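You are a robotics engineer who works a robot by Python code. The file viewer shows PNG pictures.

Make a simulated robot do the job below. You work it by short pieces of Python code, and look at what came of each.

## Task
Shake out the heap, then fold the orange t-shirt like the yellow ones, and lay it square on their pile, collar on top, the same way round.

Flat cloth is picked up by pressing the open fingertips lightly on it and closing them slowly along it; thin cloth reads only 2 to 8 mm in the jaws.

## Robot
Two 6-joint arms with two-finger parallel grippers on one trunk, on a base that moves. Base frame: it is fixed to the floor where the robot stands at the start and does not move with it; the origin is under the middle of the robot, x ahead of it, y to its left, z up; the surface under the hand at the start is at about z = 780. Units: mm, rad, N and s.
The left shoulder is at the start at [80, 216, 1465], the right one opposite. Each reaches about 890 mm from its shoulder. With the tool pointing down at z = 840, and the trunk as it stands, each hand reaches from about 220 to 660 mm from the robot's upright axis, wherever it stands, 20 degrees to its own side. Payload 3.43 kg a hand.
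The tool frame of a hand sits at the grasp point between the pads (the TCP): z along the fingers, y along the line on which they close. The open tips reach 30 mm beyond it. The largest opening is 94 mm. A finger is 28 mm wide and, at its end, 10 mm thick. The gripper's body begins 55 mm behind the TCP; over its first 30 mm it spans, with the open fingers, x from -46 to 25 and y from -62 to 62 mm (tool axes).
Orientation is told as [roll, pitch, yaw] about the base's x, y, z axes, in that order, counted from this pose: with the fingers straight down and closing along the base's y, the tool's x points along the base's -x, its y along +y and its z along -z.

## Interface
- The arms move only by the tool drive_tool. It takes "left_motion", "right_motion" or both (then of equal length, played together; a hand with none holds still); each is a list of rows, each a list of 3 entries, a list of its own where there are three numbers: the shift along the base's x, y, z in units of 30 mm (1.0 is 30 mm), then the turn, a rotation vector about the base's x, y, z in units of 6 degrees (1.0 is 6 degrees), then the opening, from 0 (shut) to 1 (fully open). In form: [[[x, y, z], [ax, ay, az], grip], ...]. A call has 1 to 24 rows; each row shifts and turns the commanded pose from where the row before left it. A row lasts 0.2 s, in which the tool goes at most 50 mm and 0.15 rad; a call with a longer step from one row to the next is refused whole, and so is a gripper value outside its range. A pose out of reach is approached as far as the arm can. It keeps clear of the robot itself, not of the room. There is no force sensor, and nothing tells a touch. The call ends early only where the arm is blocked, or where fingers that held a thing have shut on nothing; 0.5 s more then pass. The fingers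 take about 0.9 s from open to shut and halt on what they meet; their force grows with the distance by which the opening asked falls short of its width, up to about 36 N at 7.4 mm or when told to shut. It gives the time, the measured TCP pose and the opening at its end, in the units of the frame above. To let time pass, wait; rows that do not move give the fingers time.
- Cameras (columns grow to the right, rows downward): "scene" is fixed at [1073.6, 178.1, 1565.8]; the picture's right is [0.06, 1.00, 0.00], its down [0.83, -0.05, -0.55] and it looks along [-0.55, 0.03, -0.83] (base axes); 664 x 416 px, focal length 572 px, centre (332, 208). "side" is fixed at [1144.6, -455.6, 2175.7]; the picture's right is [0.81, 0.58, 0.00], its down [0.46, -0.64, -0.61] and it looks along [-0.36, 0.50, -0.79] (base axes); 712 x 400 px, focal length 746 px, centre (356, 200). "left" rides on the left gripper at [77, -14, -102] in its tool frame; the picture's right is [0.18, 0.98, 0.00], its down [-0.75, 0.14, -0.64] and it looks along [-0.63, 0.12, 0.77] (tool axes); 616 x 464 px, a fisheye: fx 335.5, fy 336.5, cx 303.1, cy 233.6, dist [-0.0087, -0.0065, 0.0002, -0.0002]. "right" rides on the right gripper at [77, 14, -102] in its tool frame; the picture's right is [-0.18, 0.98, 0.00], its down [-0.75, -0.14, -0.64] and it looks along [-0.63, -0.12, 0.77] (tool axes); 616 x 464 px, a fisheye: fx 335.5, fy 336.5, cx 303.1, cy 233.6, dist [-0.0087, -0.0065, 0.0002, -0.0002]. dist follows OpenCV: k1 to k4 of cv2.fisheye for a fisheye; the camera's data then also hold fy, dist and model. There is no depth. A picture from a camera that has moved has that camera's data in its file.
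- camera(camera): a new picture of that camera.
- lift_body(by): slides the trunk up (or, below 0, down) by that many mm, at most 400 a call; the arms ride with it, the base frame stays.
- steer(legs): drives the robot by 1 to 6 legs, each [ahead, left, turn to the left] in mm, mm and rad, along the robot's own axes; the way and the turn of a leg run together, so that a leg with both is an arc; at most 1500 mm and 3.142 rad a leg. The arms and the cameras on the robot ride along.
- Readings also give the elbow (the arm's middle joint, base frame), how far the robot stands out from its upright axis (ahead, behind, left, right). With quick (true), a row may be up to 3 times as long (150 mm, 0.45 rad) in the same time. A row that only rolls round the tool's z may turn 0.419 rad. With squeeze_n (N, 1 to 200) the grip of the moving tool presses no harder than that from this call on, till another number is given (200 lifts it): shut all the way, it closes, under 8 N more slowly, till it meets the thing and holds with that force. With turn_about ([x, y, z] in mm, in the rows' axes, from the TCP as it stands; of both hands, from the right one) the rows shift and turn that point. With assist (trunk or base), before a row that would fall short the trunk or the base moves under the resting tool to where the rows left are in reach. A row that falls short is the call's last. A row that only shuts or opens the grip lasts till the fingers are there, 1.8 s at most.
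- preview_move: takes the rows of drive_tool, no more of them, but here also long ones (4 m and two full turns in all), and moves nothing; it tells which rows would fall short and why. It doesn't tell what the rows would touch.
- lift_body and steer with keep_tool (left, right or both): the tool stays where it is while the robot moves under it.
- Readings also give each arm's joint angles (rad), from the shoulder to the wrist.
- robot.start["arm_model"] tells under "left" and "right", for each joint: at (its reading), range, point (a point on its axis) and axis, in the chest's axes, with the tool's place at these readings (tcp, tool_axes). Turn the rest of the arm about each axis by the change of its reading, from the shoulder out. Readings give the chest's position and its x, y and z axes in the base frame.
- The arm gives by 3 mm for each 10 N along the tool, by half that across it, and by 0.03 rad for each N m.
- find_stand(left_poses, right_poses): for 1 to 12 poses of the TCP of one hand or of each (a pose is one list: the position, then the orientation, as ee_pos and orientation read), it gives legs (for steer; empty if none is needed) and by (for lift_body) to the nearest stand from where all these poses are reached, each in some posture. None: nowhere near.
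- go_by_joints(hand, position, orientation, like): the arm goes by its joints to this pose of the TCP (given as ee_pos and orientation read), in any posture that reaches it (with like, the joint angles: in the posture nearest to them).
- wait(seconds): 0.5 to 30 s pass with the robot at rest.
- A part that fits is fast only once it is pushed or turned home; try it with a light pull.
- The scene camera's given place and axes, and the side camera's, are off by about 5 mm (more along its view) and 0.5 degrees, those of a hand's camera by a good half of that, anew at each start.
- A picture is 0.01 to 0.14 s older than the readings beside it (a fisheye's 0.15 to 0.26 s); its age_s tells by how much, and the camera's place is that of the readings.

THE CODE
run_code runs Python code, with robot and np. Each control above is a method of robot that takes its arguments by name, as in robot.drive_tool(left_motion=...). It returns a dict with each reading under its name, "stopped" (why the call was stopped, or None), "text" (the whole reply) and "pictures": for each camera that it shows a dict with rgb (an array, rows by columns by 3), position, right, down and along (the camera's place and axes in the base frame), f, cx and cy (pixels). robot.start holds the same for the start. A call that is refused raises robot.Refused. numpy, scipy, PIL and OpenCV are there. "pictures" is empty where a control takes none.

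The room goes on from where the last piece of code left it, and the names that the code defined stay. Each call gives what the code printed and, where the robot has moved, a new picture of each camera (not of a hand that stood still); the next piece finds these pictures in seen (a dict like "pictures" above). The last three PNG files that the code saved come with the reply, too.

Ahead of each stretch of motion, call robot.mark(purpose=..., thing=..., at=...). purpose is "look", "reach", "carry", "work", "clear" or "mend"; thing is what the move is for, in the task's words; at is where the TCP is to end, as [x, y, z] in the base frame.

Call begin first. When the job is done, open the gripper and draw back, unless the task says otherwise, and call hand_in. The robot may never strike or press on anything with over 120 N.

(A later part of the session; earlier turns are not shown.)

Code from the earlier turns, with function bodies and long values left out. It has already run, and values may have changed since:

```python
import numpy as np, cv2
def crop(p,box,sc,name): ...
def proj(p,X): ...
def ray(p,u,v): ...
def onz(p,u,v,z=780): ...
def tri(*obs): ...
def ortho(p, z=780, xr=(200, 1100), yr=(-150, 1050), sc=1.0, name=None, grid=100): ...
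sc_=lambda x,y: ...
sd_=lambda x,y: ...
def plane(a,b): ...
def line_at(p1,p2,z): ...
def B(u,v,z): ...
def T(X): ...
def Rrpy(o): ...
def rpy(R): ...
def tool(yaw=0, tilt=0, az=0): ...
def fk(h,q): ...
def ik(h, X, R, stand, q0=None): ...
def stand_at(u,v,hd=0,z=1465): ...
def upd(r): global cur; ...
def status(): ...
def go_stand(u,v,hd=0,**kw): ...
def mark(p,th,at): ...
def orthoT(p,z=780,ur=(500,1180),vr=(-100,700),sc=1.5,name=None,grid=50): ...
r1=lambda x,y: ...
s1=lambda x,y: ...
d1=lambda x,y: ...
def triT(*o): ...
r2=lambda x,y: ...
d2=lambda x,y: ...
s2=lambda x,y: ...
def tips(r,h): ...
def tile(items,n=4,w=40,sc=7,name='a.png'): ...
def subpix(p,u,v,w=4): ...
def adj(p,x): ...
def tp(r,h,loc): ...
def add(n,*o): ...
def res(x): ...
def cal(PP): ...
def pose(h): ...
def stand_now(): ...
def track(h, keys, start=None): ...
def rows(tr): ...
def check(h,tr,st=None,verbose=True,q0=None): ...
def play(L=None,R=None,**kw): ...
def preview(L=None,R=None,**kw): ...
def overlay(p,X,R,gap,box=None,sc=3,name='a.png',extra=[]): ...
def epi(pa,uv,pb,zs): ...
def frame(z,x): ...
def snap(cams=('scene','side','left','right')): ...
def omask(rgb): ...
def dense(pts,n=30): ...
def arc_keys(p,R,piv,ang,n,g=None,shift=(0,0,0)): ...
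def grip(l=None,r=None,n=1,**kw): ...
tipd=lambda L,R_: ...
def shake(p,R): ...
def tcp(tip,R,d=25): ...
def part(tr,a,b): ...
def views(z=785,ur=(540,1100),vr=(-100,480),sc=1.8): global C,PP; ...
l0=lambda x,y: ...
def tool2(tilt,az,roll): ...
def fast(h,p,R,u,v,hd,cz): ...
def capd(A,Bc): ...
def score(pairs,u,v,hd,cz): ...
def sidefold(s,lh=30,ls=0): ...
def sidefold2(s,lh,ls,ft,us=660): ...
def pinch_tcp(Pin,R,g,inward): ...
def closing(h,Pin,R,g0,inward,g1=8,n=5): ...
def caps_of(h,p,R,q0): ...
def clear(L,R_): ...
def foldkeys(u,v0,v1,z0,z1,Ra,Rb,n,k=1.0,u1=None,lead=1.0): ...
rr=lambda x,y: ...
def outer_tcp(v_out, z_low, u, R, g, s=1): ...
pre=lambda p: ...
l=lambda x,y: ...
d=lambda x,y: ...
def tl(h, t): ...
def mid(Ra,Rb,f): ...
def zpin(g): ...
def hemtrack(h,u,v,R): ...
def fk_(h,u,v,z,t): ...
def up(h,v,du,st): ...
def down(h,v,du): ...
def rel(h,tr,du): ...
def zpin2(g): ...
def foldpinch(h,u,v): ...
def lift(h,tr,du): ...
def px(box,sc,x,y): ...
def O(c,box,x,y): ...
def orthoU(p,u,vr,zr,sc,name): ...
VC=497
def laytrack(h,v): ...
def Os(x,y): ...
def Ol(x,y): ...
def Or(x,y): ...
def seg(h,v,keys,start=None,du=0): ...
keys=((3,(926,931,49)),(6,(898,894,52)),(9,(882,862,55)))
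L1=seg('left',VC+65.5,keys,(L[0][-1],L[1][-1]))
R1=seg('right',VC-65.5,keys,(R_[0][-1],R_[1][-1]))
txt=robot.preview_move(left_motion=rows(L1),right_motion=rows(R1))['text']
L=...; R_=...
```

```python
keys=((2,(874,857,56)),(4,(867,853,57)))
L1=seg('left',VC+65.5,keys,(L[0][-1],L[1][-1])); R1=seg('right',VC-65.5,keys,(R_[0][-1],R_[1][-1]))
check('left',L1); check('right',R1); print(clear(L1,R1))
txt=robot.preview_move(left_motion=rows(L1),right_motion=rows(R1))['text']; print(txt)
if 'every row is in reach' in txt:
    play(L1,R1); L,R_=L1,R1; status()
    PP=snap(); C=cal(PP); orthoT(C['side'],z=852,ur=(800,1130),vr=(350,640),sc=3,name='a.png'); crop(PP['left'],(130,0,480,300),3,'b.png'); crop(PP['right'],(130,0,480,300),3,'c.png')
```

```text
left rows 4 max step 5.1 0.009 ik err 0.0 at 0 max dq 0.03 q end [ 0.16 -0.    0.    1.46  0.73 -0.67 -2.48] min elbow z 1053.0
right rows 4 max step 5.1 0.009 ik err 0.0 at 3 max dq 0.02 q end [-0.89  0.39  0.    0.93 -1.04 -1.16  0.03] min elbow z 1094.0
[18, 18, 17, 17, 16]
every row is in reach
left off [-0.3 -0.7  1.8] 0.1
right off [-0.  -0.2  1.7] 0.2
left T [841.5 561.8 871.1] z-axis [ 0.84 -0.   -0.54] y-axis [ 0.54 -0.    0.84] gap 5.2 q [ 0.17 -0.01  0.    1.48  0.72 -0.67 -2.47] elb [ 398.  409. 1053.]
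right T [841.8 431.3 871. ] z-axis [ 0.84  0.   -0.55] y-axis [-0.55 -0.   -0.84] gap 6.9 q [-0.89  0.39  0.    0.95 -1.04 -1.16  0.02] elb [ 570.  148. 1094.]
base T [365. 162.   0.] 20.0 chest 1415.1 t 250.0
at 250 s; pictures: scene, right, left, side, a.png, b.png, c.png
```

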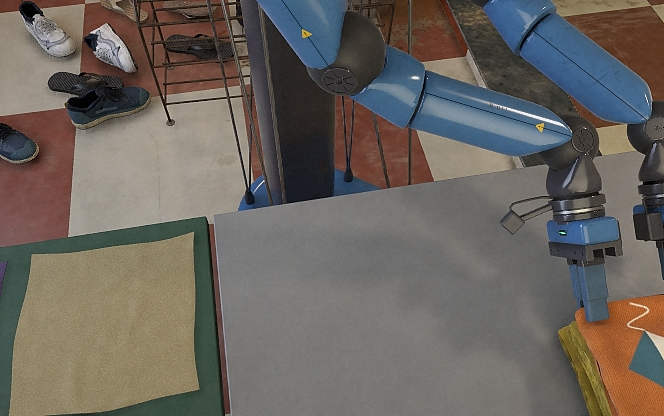

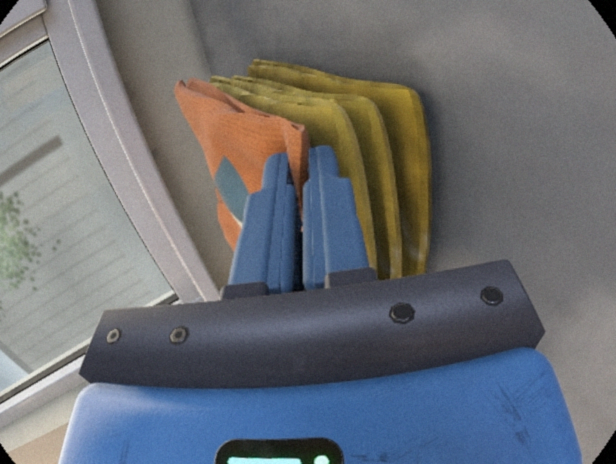

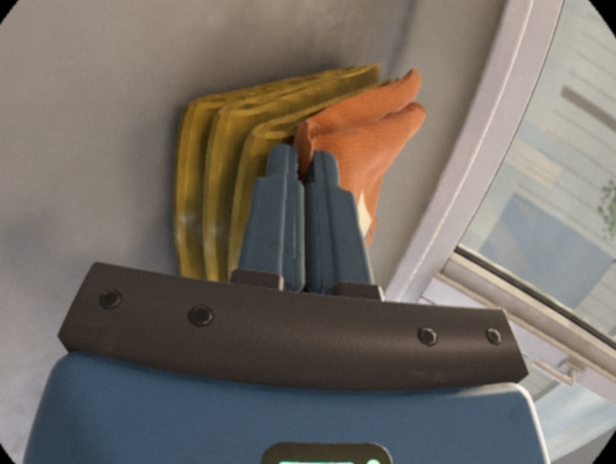

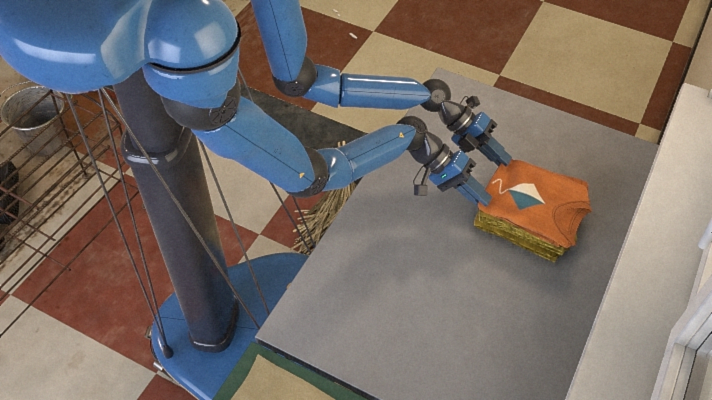

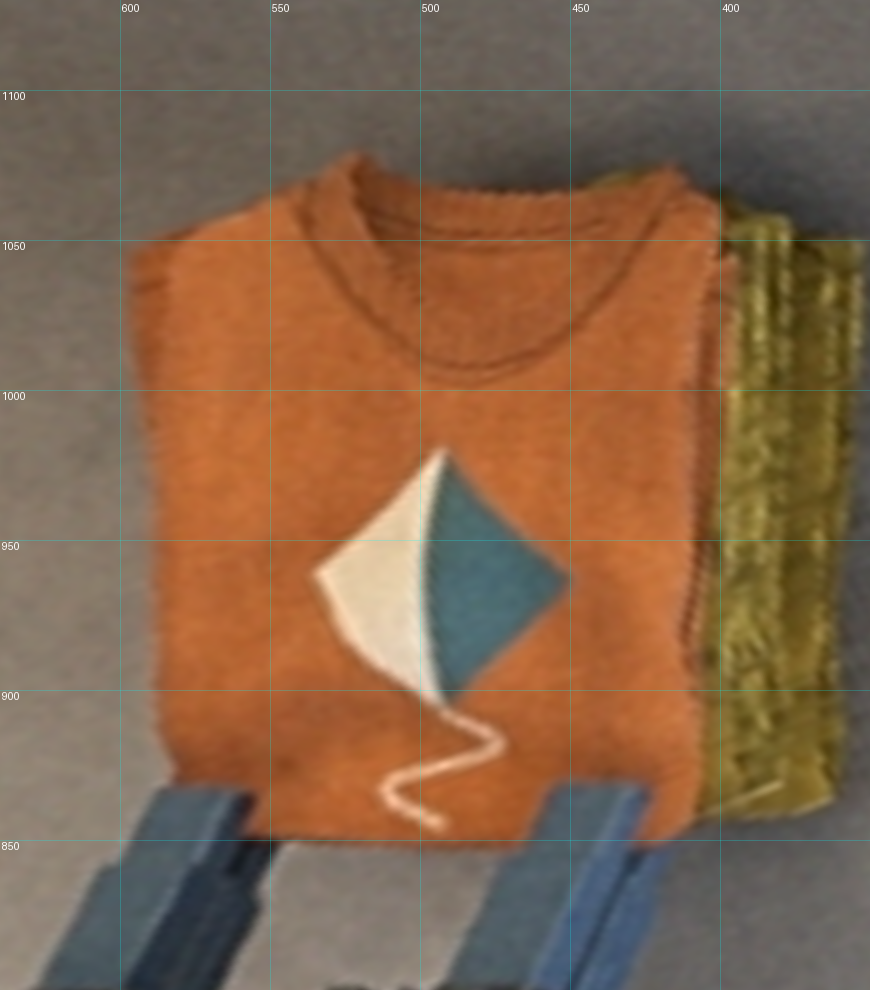

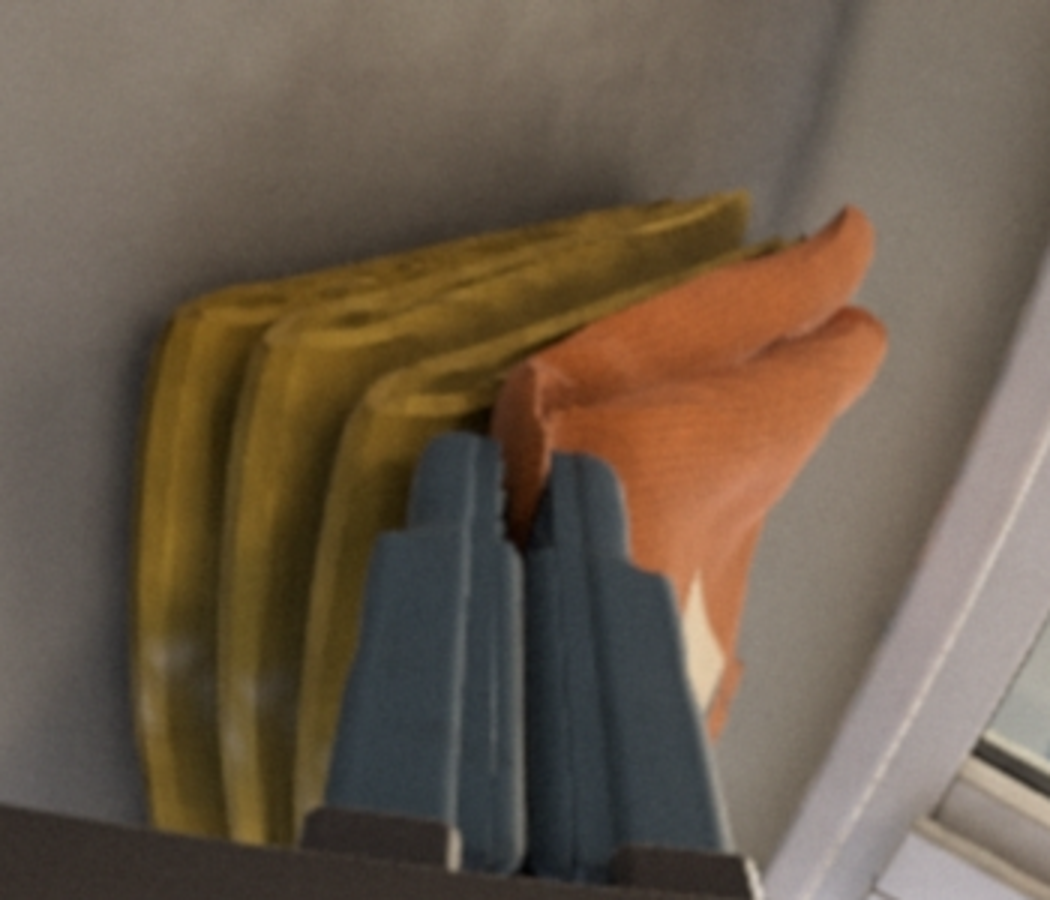

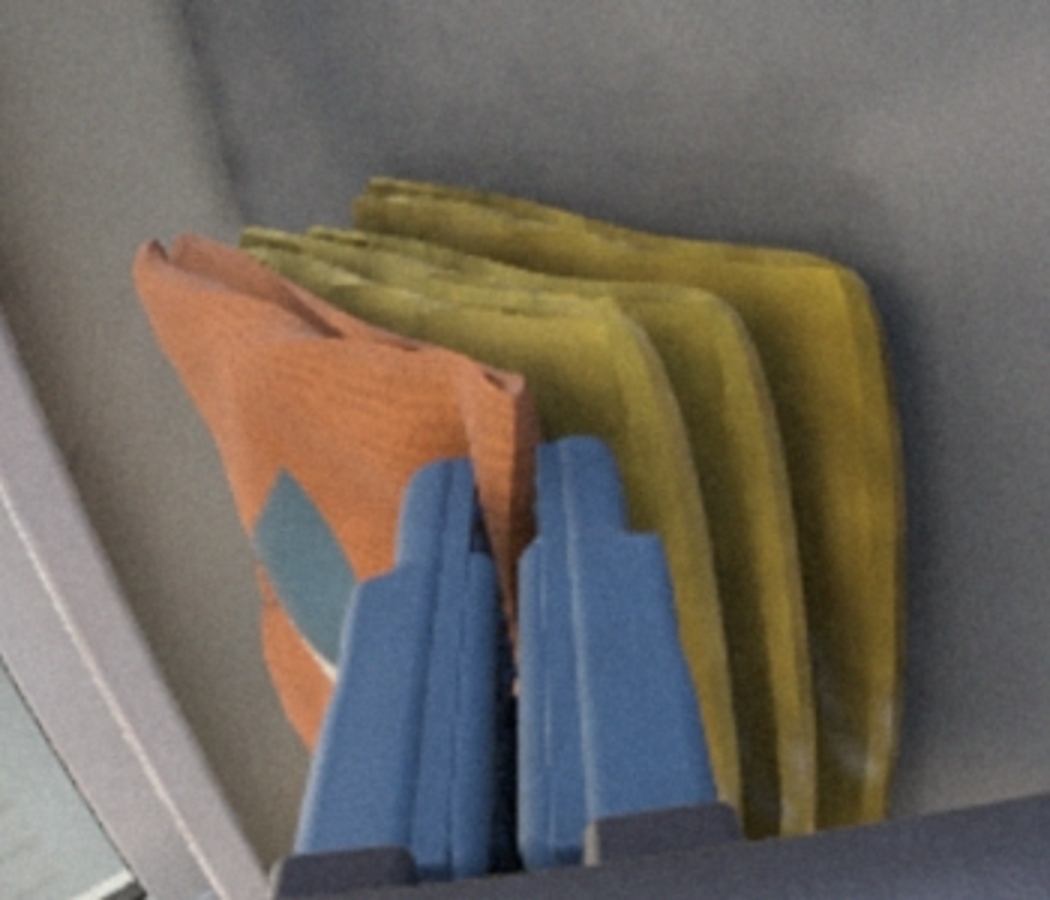

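```python
def rel2(h,tr):
    X,R=tr[0][-1],tr[1][-1]; t=np.radians(57); y=np.array([np.cos(t),0,np.sin(t)])
    X1=X+y*(26-6)/2+[0,0,-2]
    return track(h,[(3,X1,R,26/94),(5,X1+[-3,0,0],R,26/94),(9,X1+[-40,0,3],tl(h,53),26/94),(16,X1+[-85,0,85],tl(h,36),0.8)],start=(X,R))
L2=rel2('left',L); R2=rel2('right',R_)
check('left',L2);check('right',R2); print(clear(L2,R2))
txt=robot.preview_move(left_motion=rows(L2),right_motion=rows(R2))['text']; print(txt)
if 'every row is in reach' in txt:
    mark('clear','folded orange t-shirt',L2[0][-1])
    play(L2,R2); status()
    PP=snap(); C=cal(PP); orthoT(C['side'],z=852,ur=(800,1130),vr=(350,640),sc=3,name='a.png'); crop(PP['left'],(170,0,520,300),3,'b.png'); crop(PP['right'],(90,0,440,300),3,'c.png')
```

```text
left rows 16 max step 18.8 0.042 ik err 0.0 at 0 max dq 0.11 q end [ 0.21 -0.07  0.    1.99  0.32 -1.38 -2.1 ] min elbow z 1051.0
right rows 16 max step 18.8 0.042 ik err 0.0 at 9 max dq 0.07 q end [-0.94  0.31  0.    1.52 -0.6  -1.62 -0.37] min elbow z 1080.0
[16, 17, 17, 17, 17, 16, 16, 15, 14, 13, 12, 12, 11, 11, 12, 12, 13]
every row is in reach
left off [-0.9 -1.   0.9] 0.2
right off [-0.2  0.1  1.9] 0.4
left T [761.3 561.5 961.6] z-axis [ 0.59  0.   -0.81] y-axis [ 0.81 -0.    0.59] gap 75.1 q [ 0.21 -0.07  0.    2.    0.32 -1.38 -2.1 ] elb [ 376.  398. 1051.]
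right T [762.1 431.6 962.6] z-axis [ 0.59  0.01 -0.81] y-axis [-0.81 -0.   -0.59] gap 74.9 q [-0.94  0.31  0.    1.52 -0.6  -1.62 -0.38] elb [ 554.  126. 1081.]
base T [365. 162.   0.] 20.0 chest 1415.1 t 254.2
at 254 s; pictures: scene, right, left, side, a.png, b.png, c.png
```

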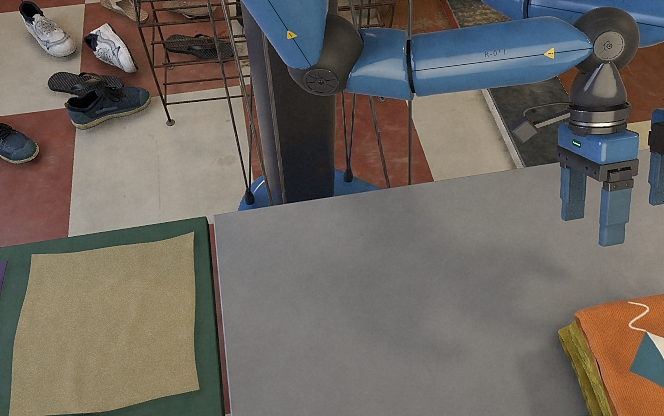

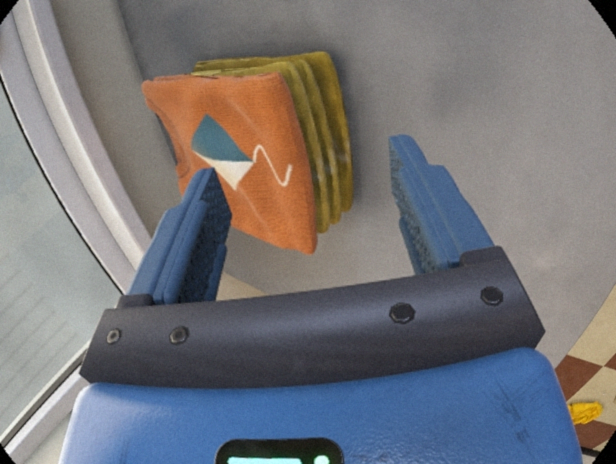

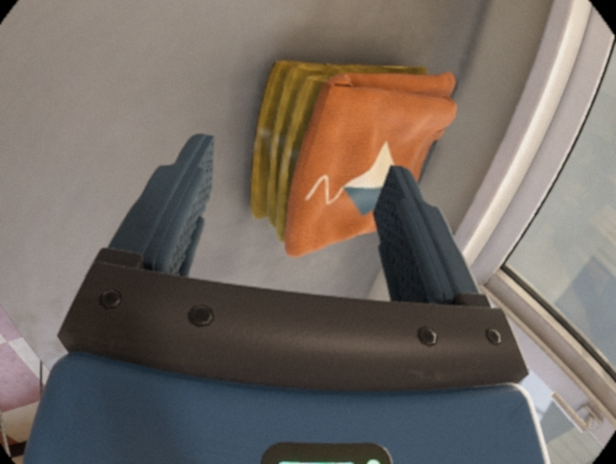

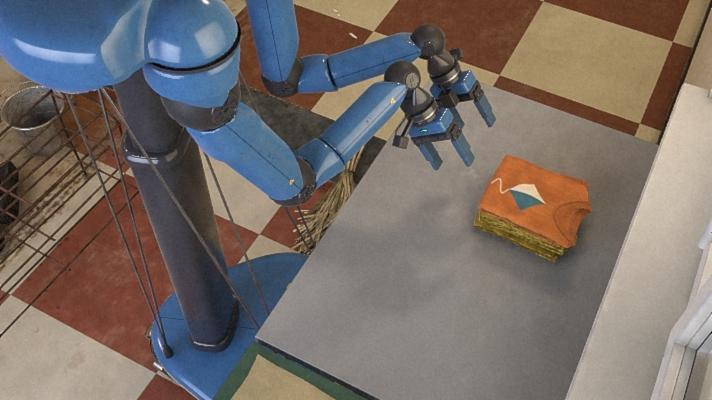

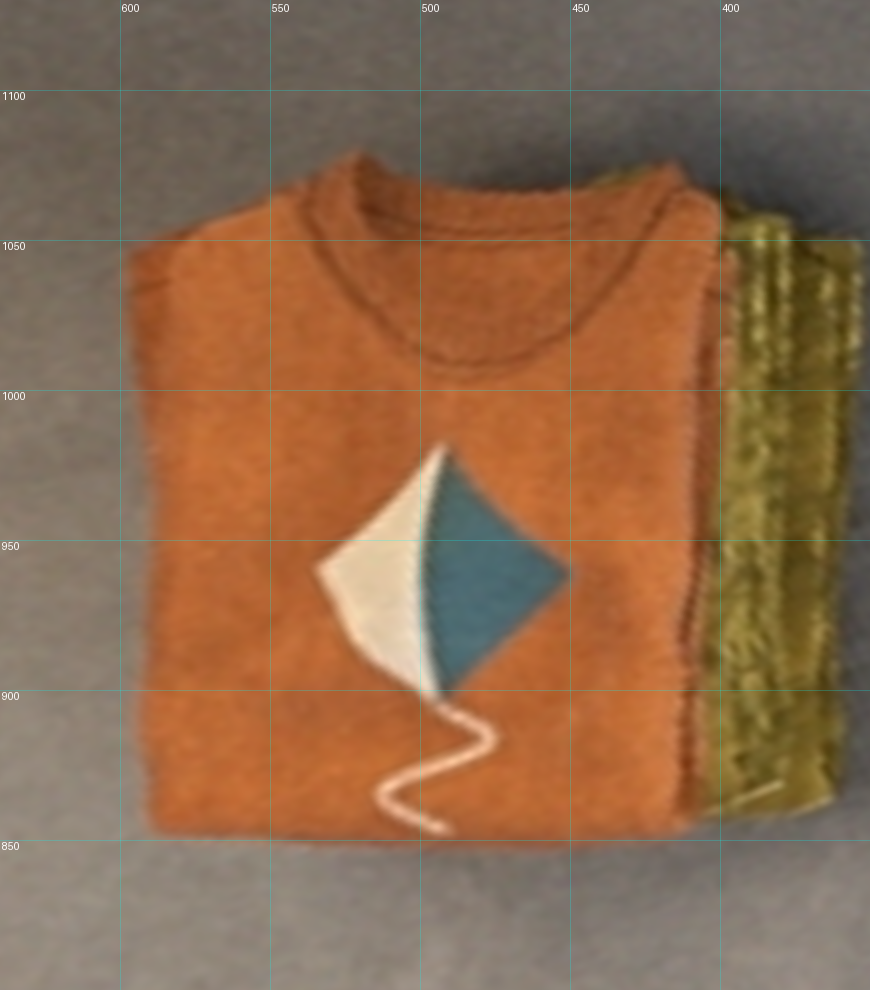

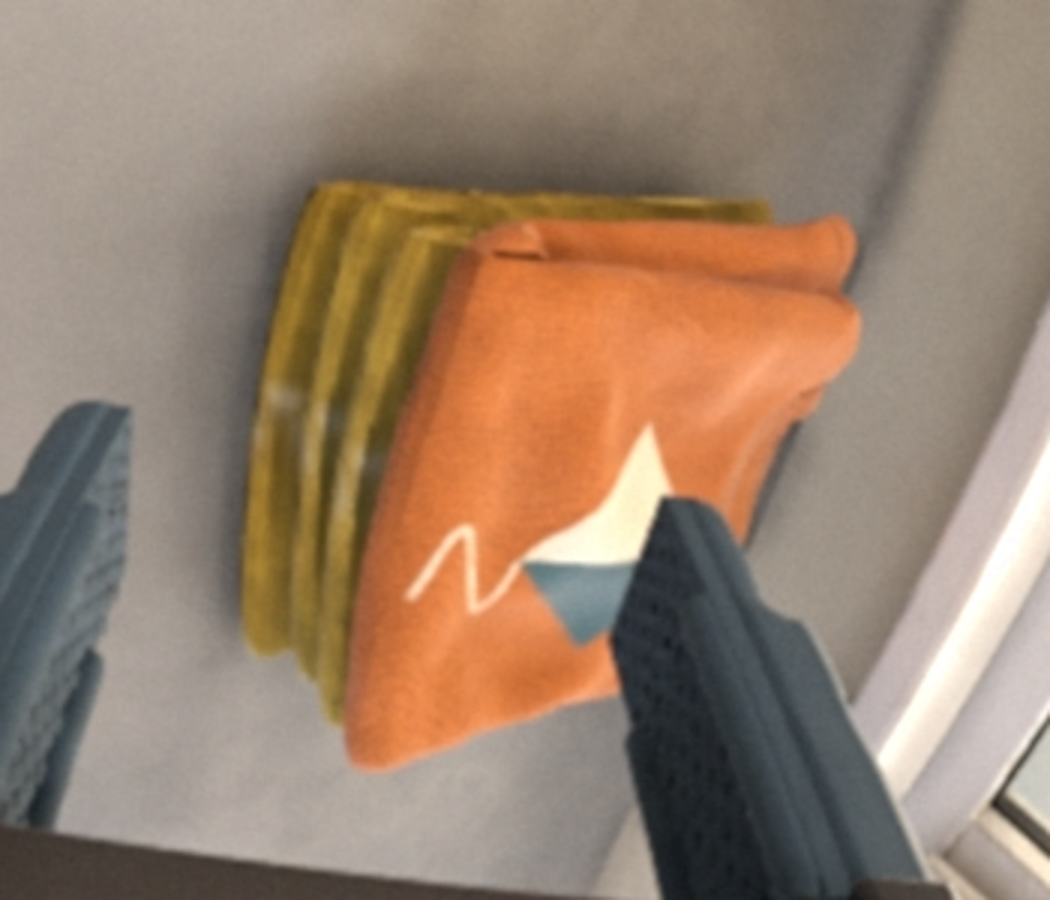

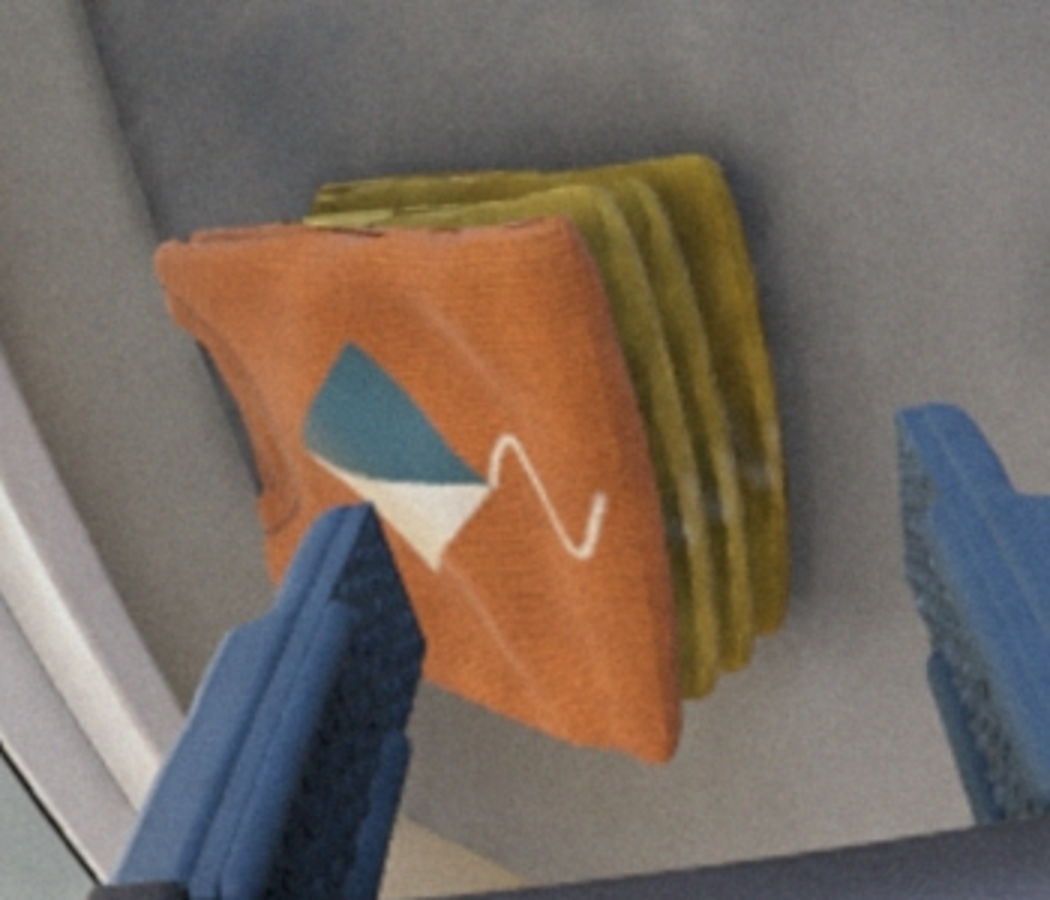

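```python
def Ol(x,y): return (C['left'],170+x/3,y/3)
def Or(x,y): return (C['right'],90+x/3,y/3)
def Oo(x,y):
    uv=proj(C['side'],[B(1130-y/3,640-x/3,852)])[0]; return (C['side'],uv[0],uv[1])
for n,o in (('kite bottom',(Ol(524,563),Or(488,485),Oo(443,701))),('kite left',(Ol(650,424),Or(438,570),Oo(316,568))),('kite right',(Ol(583,648),Or(351,342),Oo(572,574))),
            ('tail end',(Ol(410,600),Or(601,494),Oo(450,831))),('near R',(Ol(362,767),Or(565,217),Oo(690,825))),('near L',(Ol(490,232),Or(668,762),Oo(150,830))),
            ('R shoulder',(Or(157,258),Oo(718,205))),('L shoulder',(Ol(857,318),Oo(165,240))),('L hem corner',(Ol(848,218),Oo(132,258)))):
    print(n,triT(*o))
crop(PP['side'],(455,135,610,280),6,'a.png')
```

```text
kite bottom (array([898.9, 483.4, 864.8]), array([2. , 0.7, 1.7]))
kite left (array([942.3, 525.9, 862.3]), array([2. , 1.6, 0.6]))
kite right (array([941.3, 439.2, 866.4]), array([3. , 1.5, 1.7]))
tail end (array([856. , 480.3, 864.6]), array([1.7, 0.7, 1.2]))
near R (array([857. , 407.8, 856.6]), array([3.9, 2.5, 1.7]))
near L (array([857.2, 583.4, 860.4]), array([2.8, 1.6, 2.7]))
R shoulder (array([1062.3,  402.8,  854.9]), array([3.5, 3.5]))
L shoulder (array([1049.6,  568.3,  868.3]), array([1.6, 1.6]))
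L hem corner (array([1044.8,  600.6,  849.9]), array([2.1, 2.1]))
at 254 s; pictures: a.png
```

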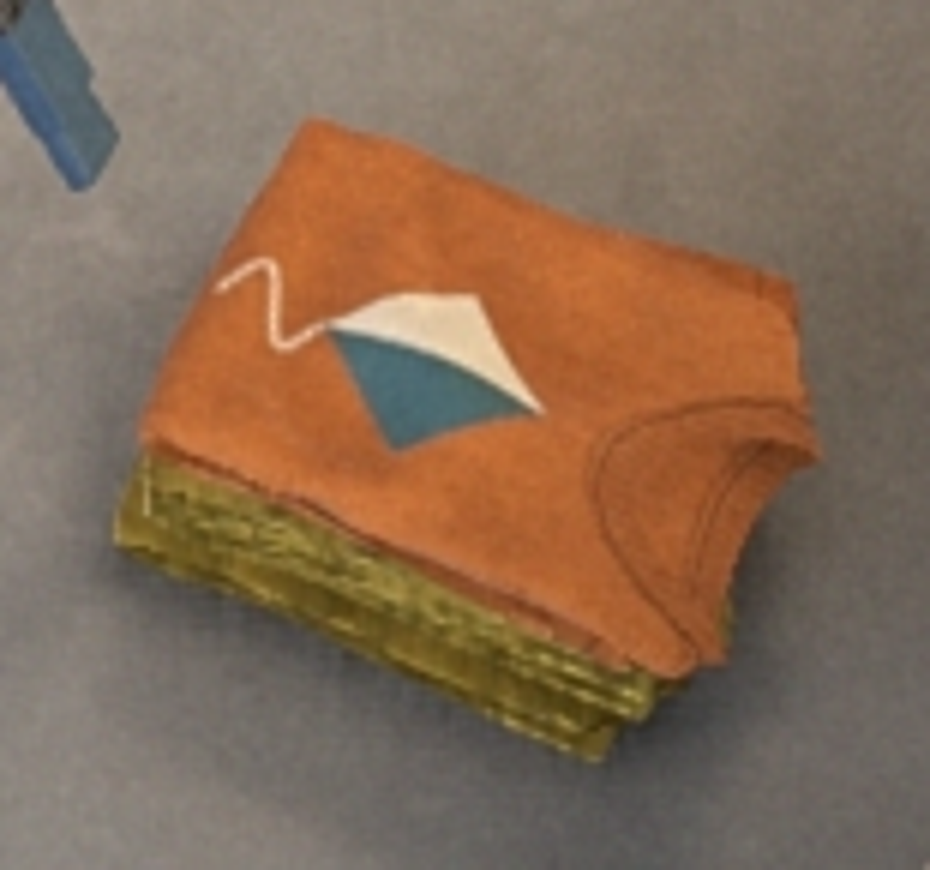

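Request:
hand_in()

```text
Handed in.
```

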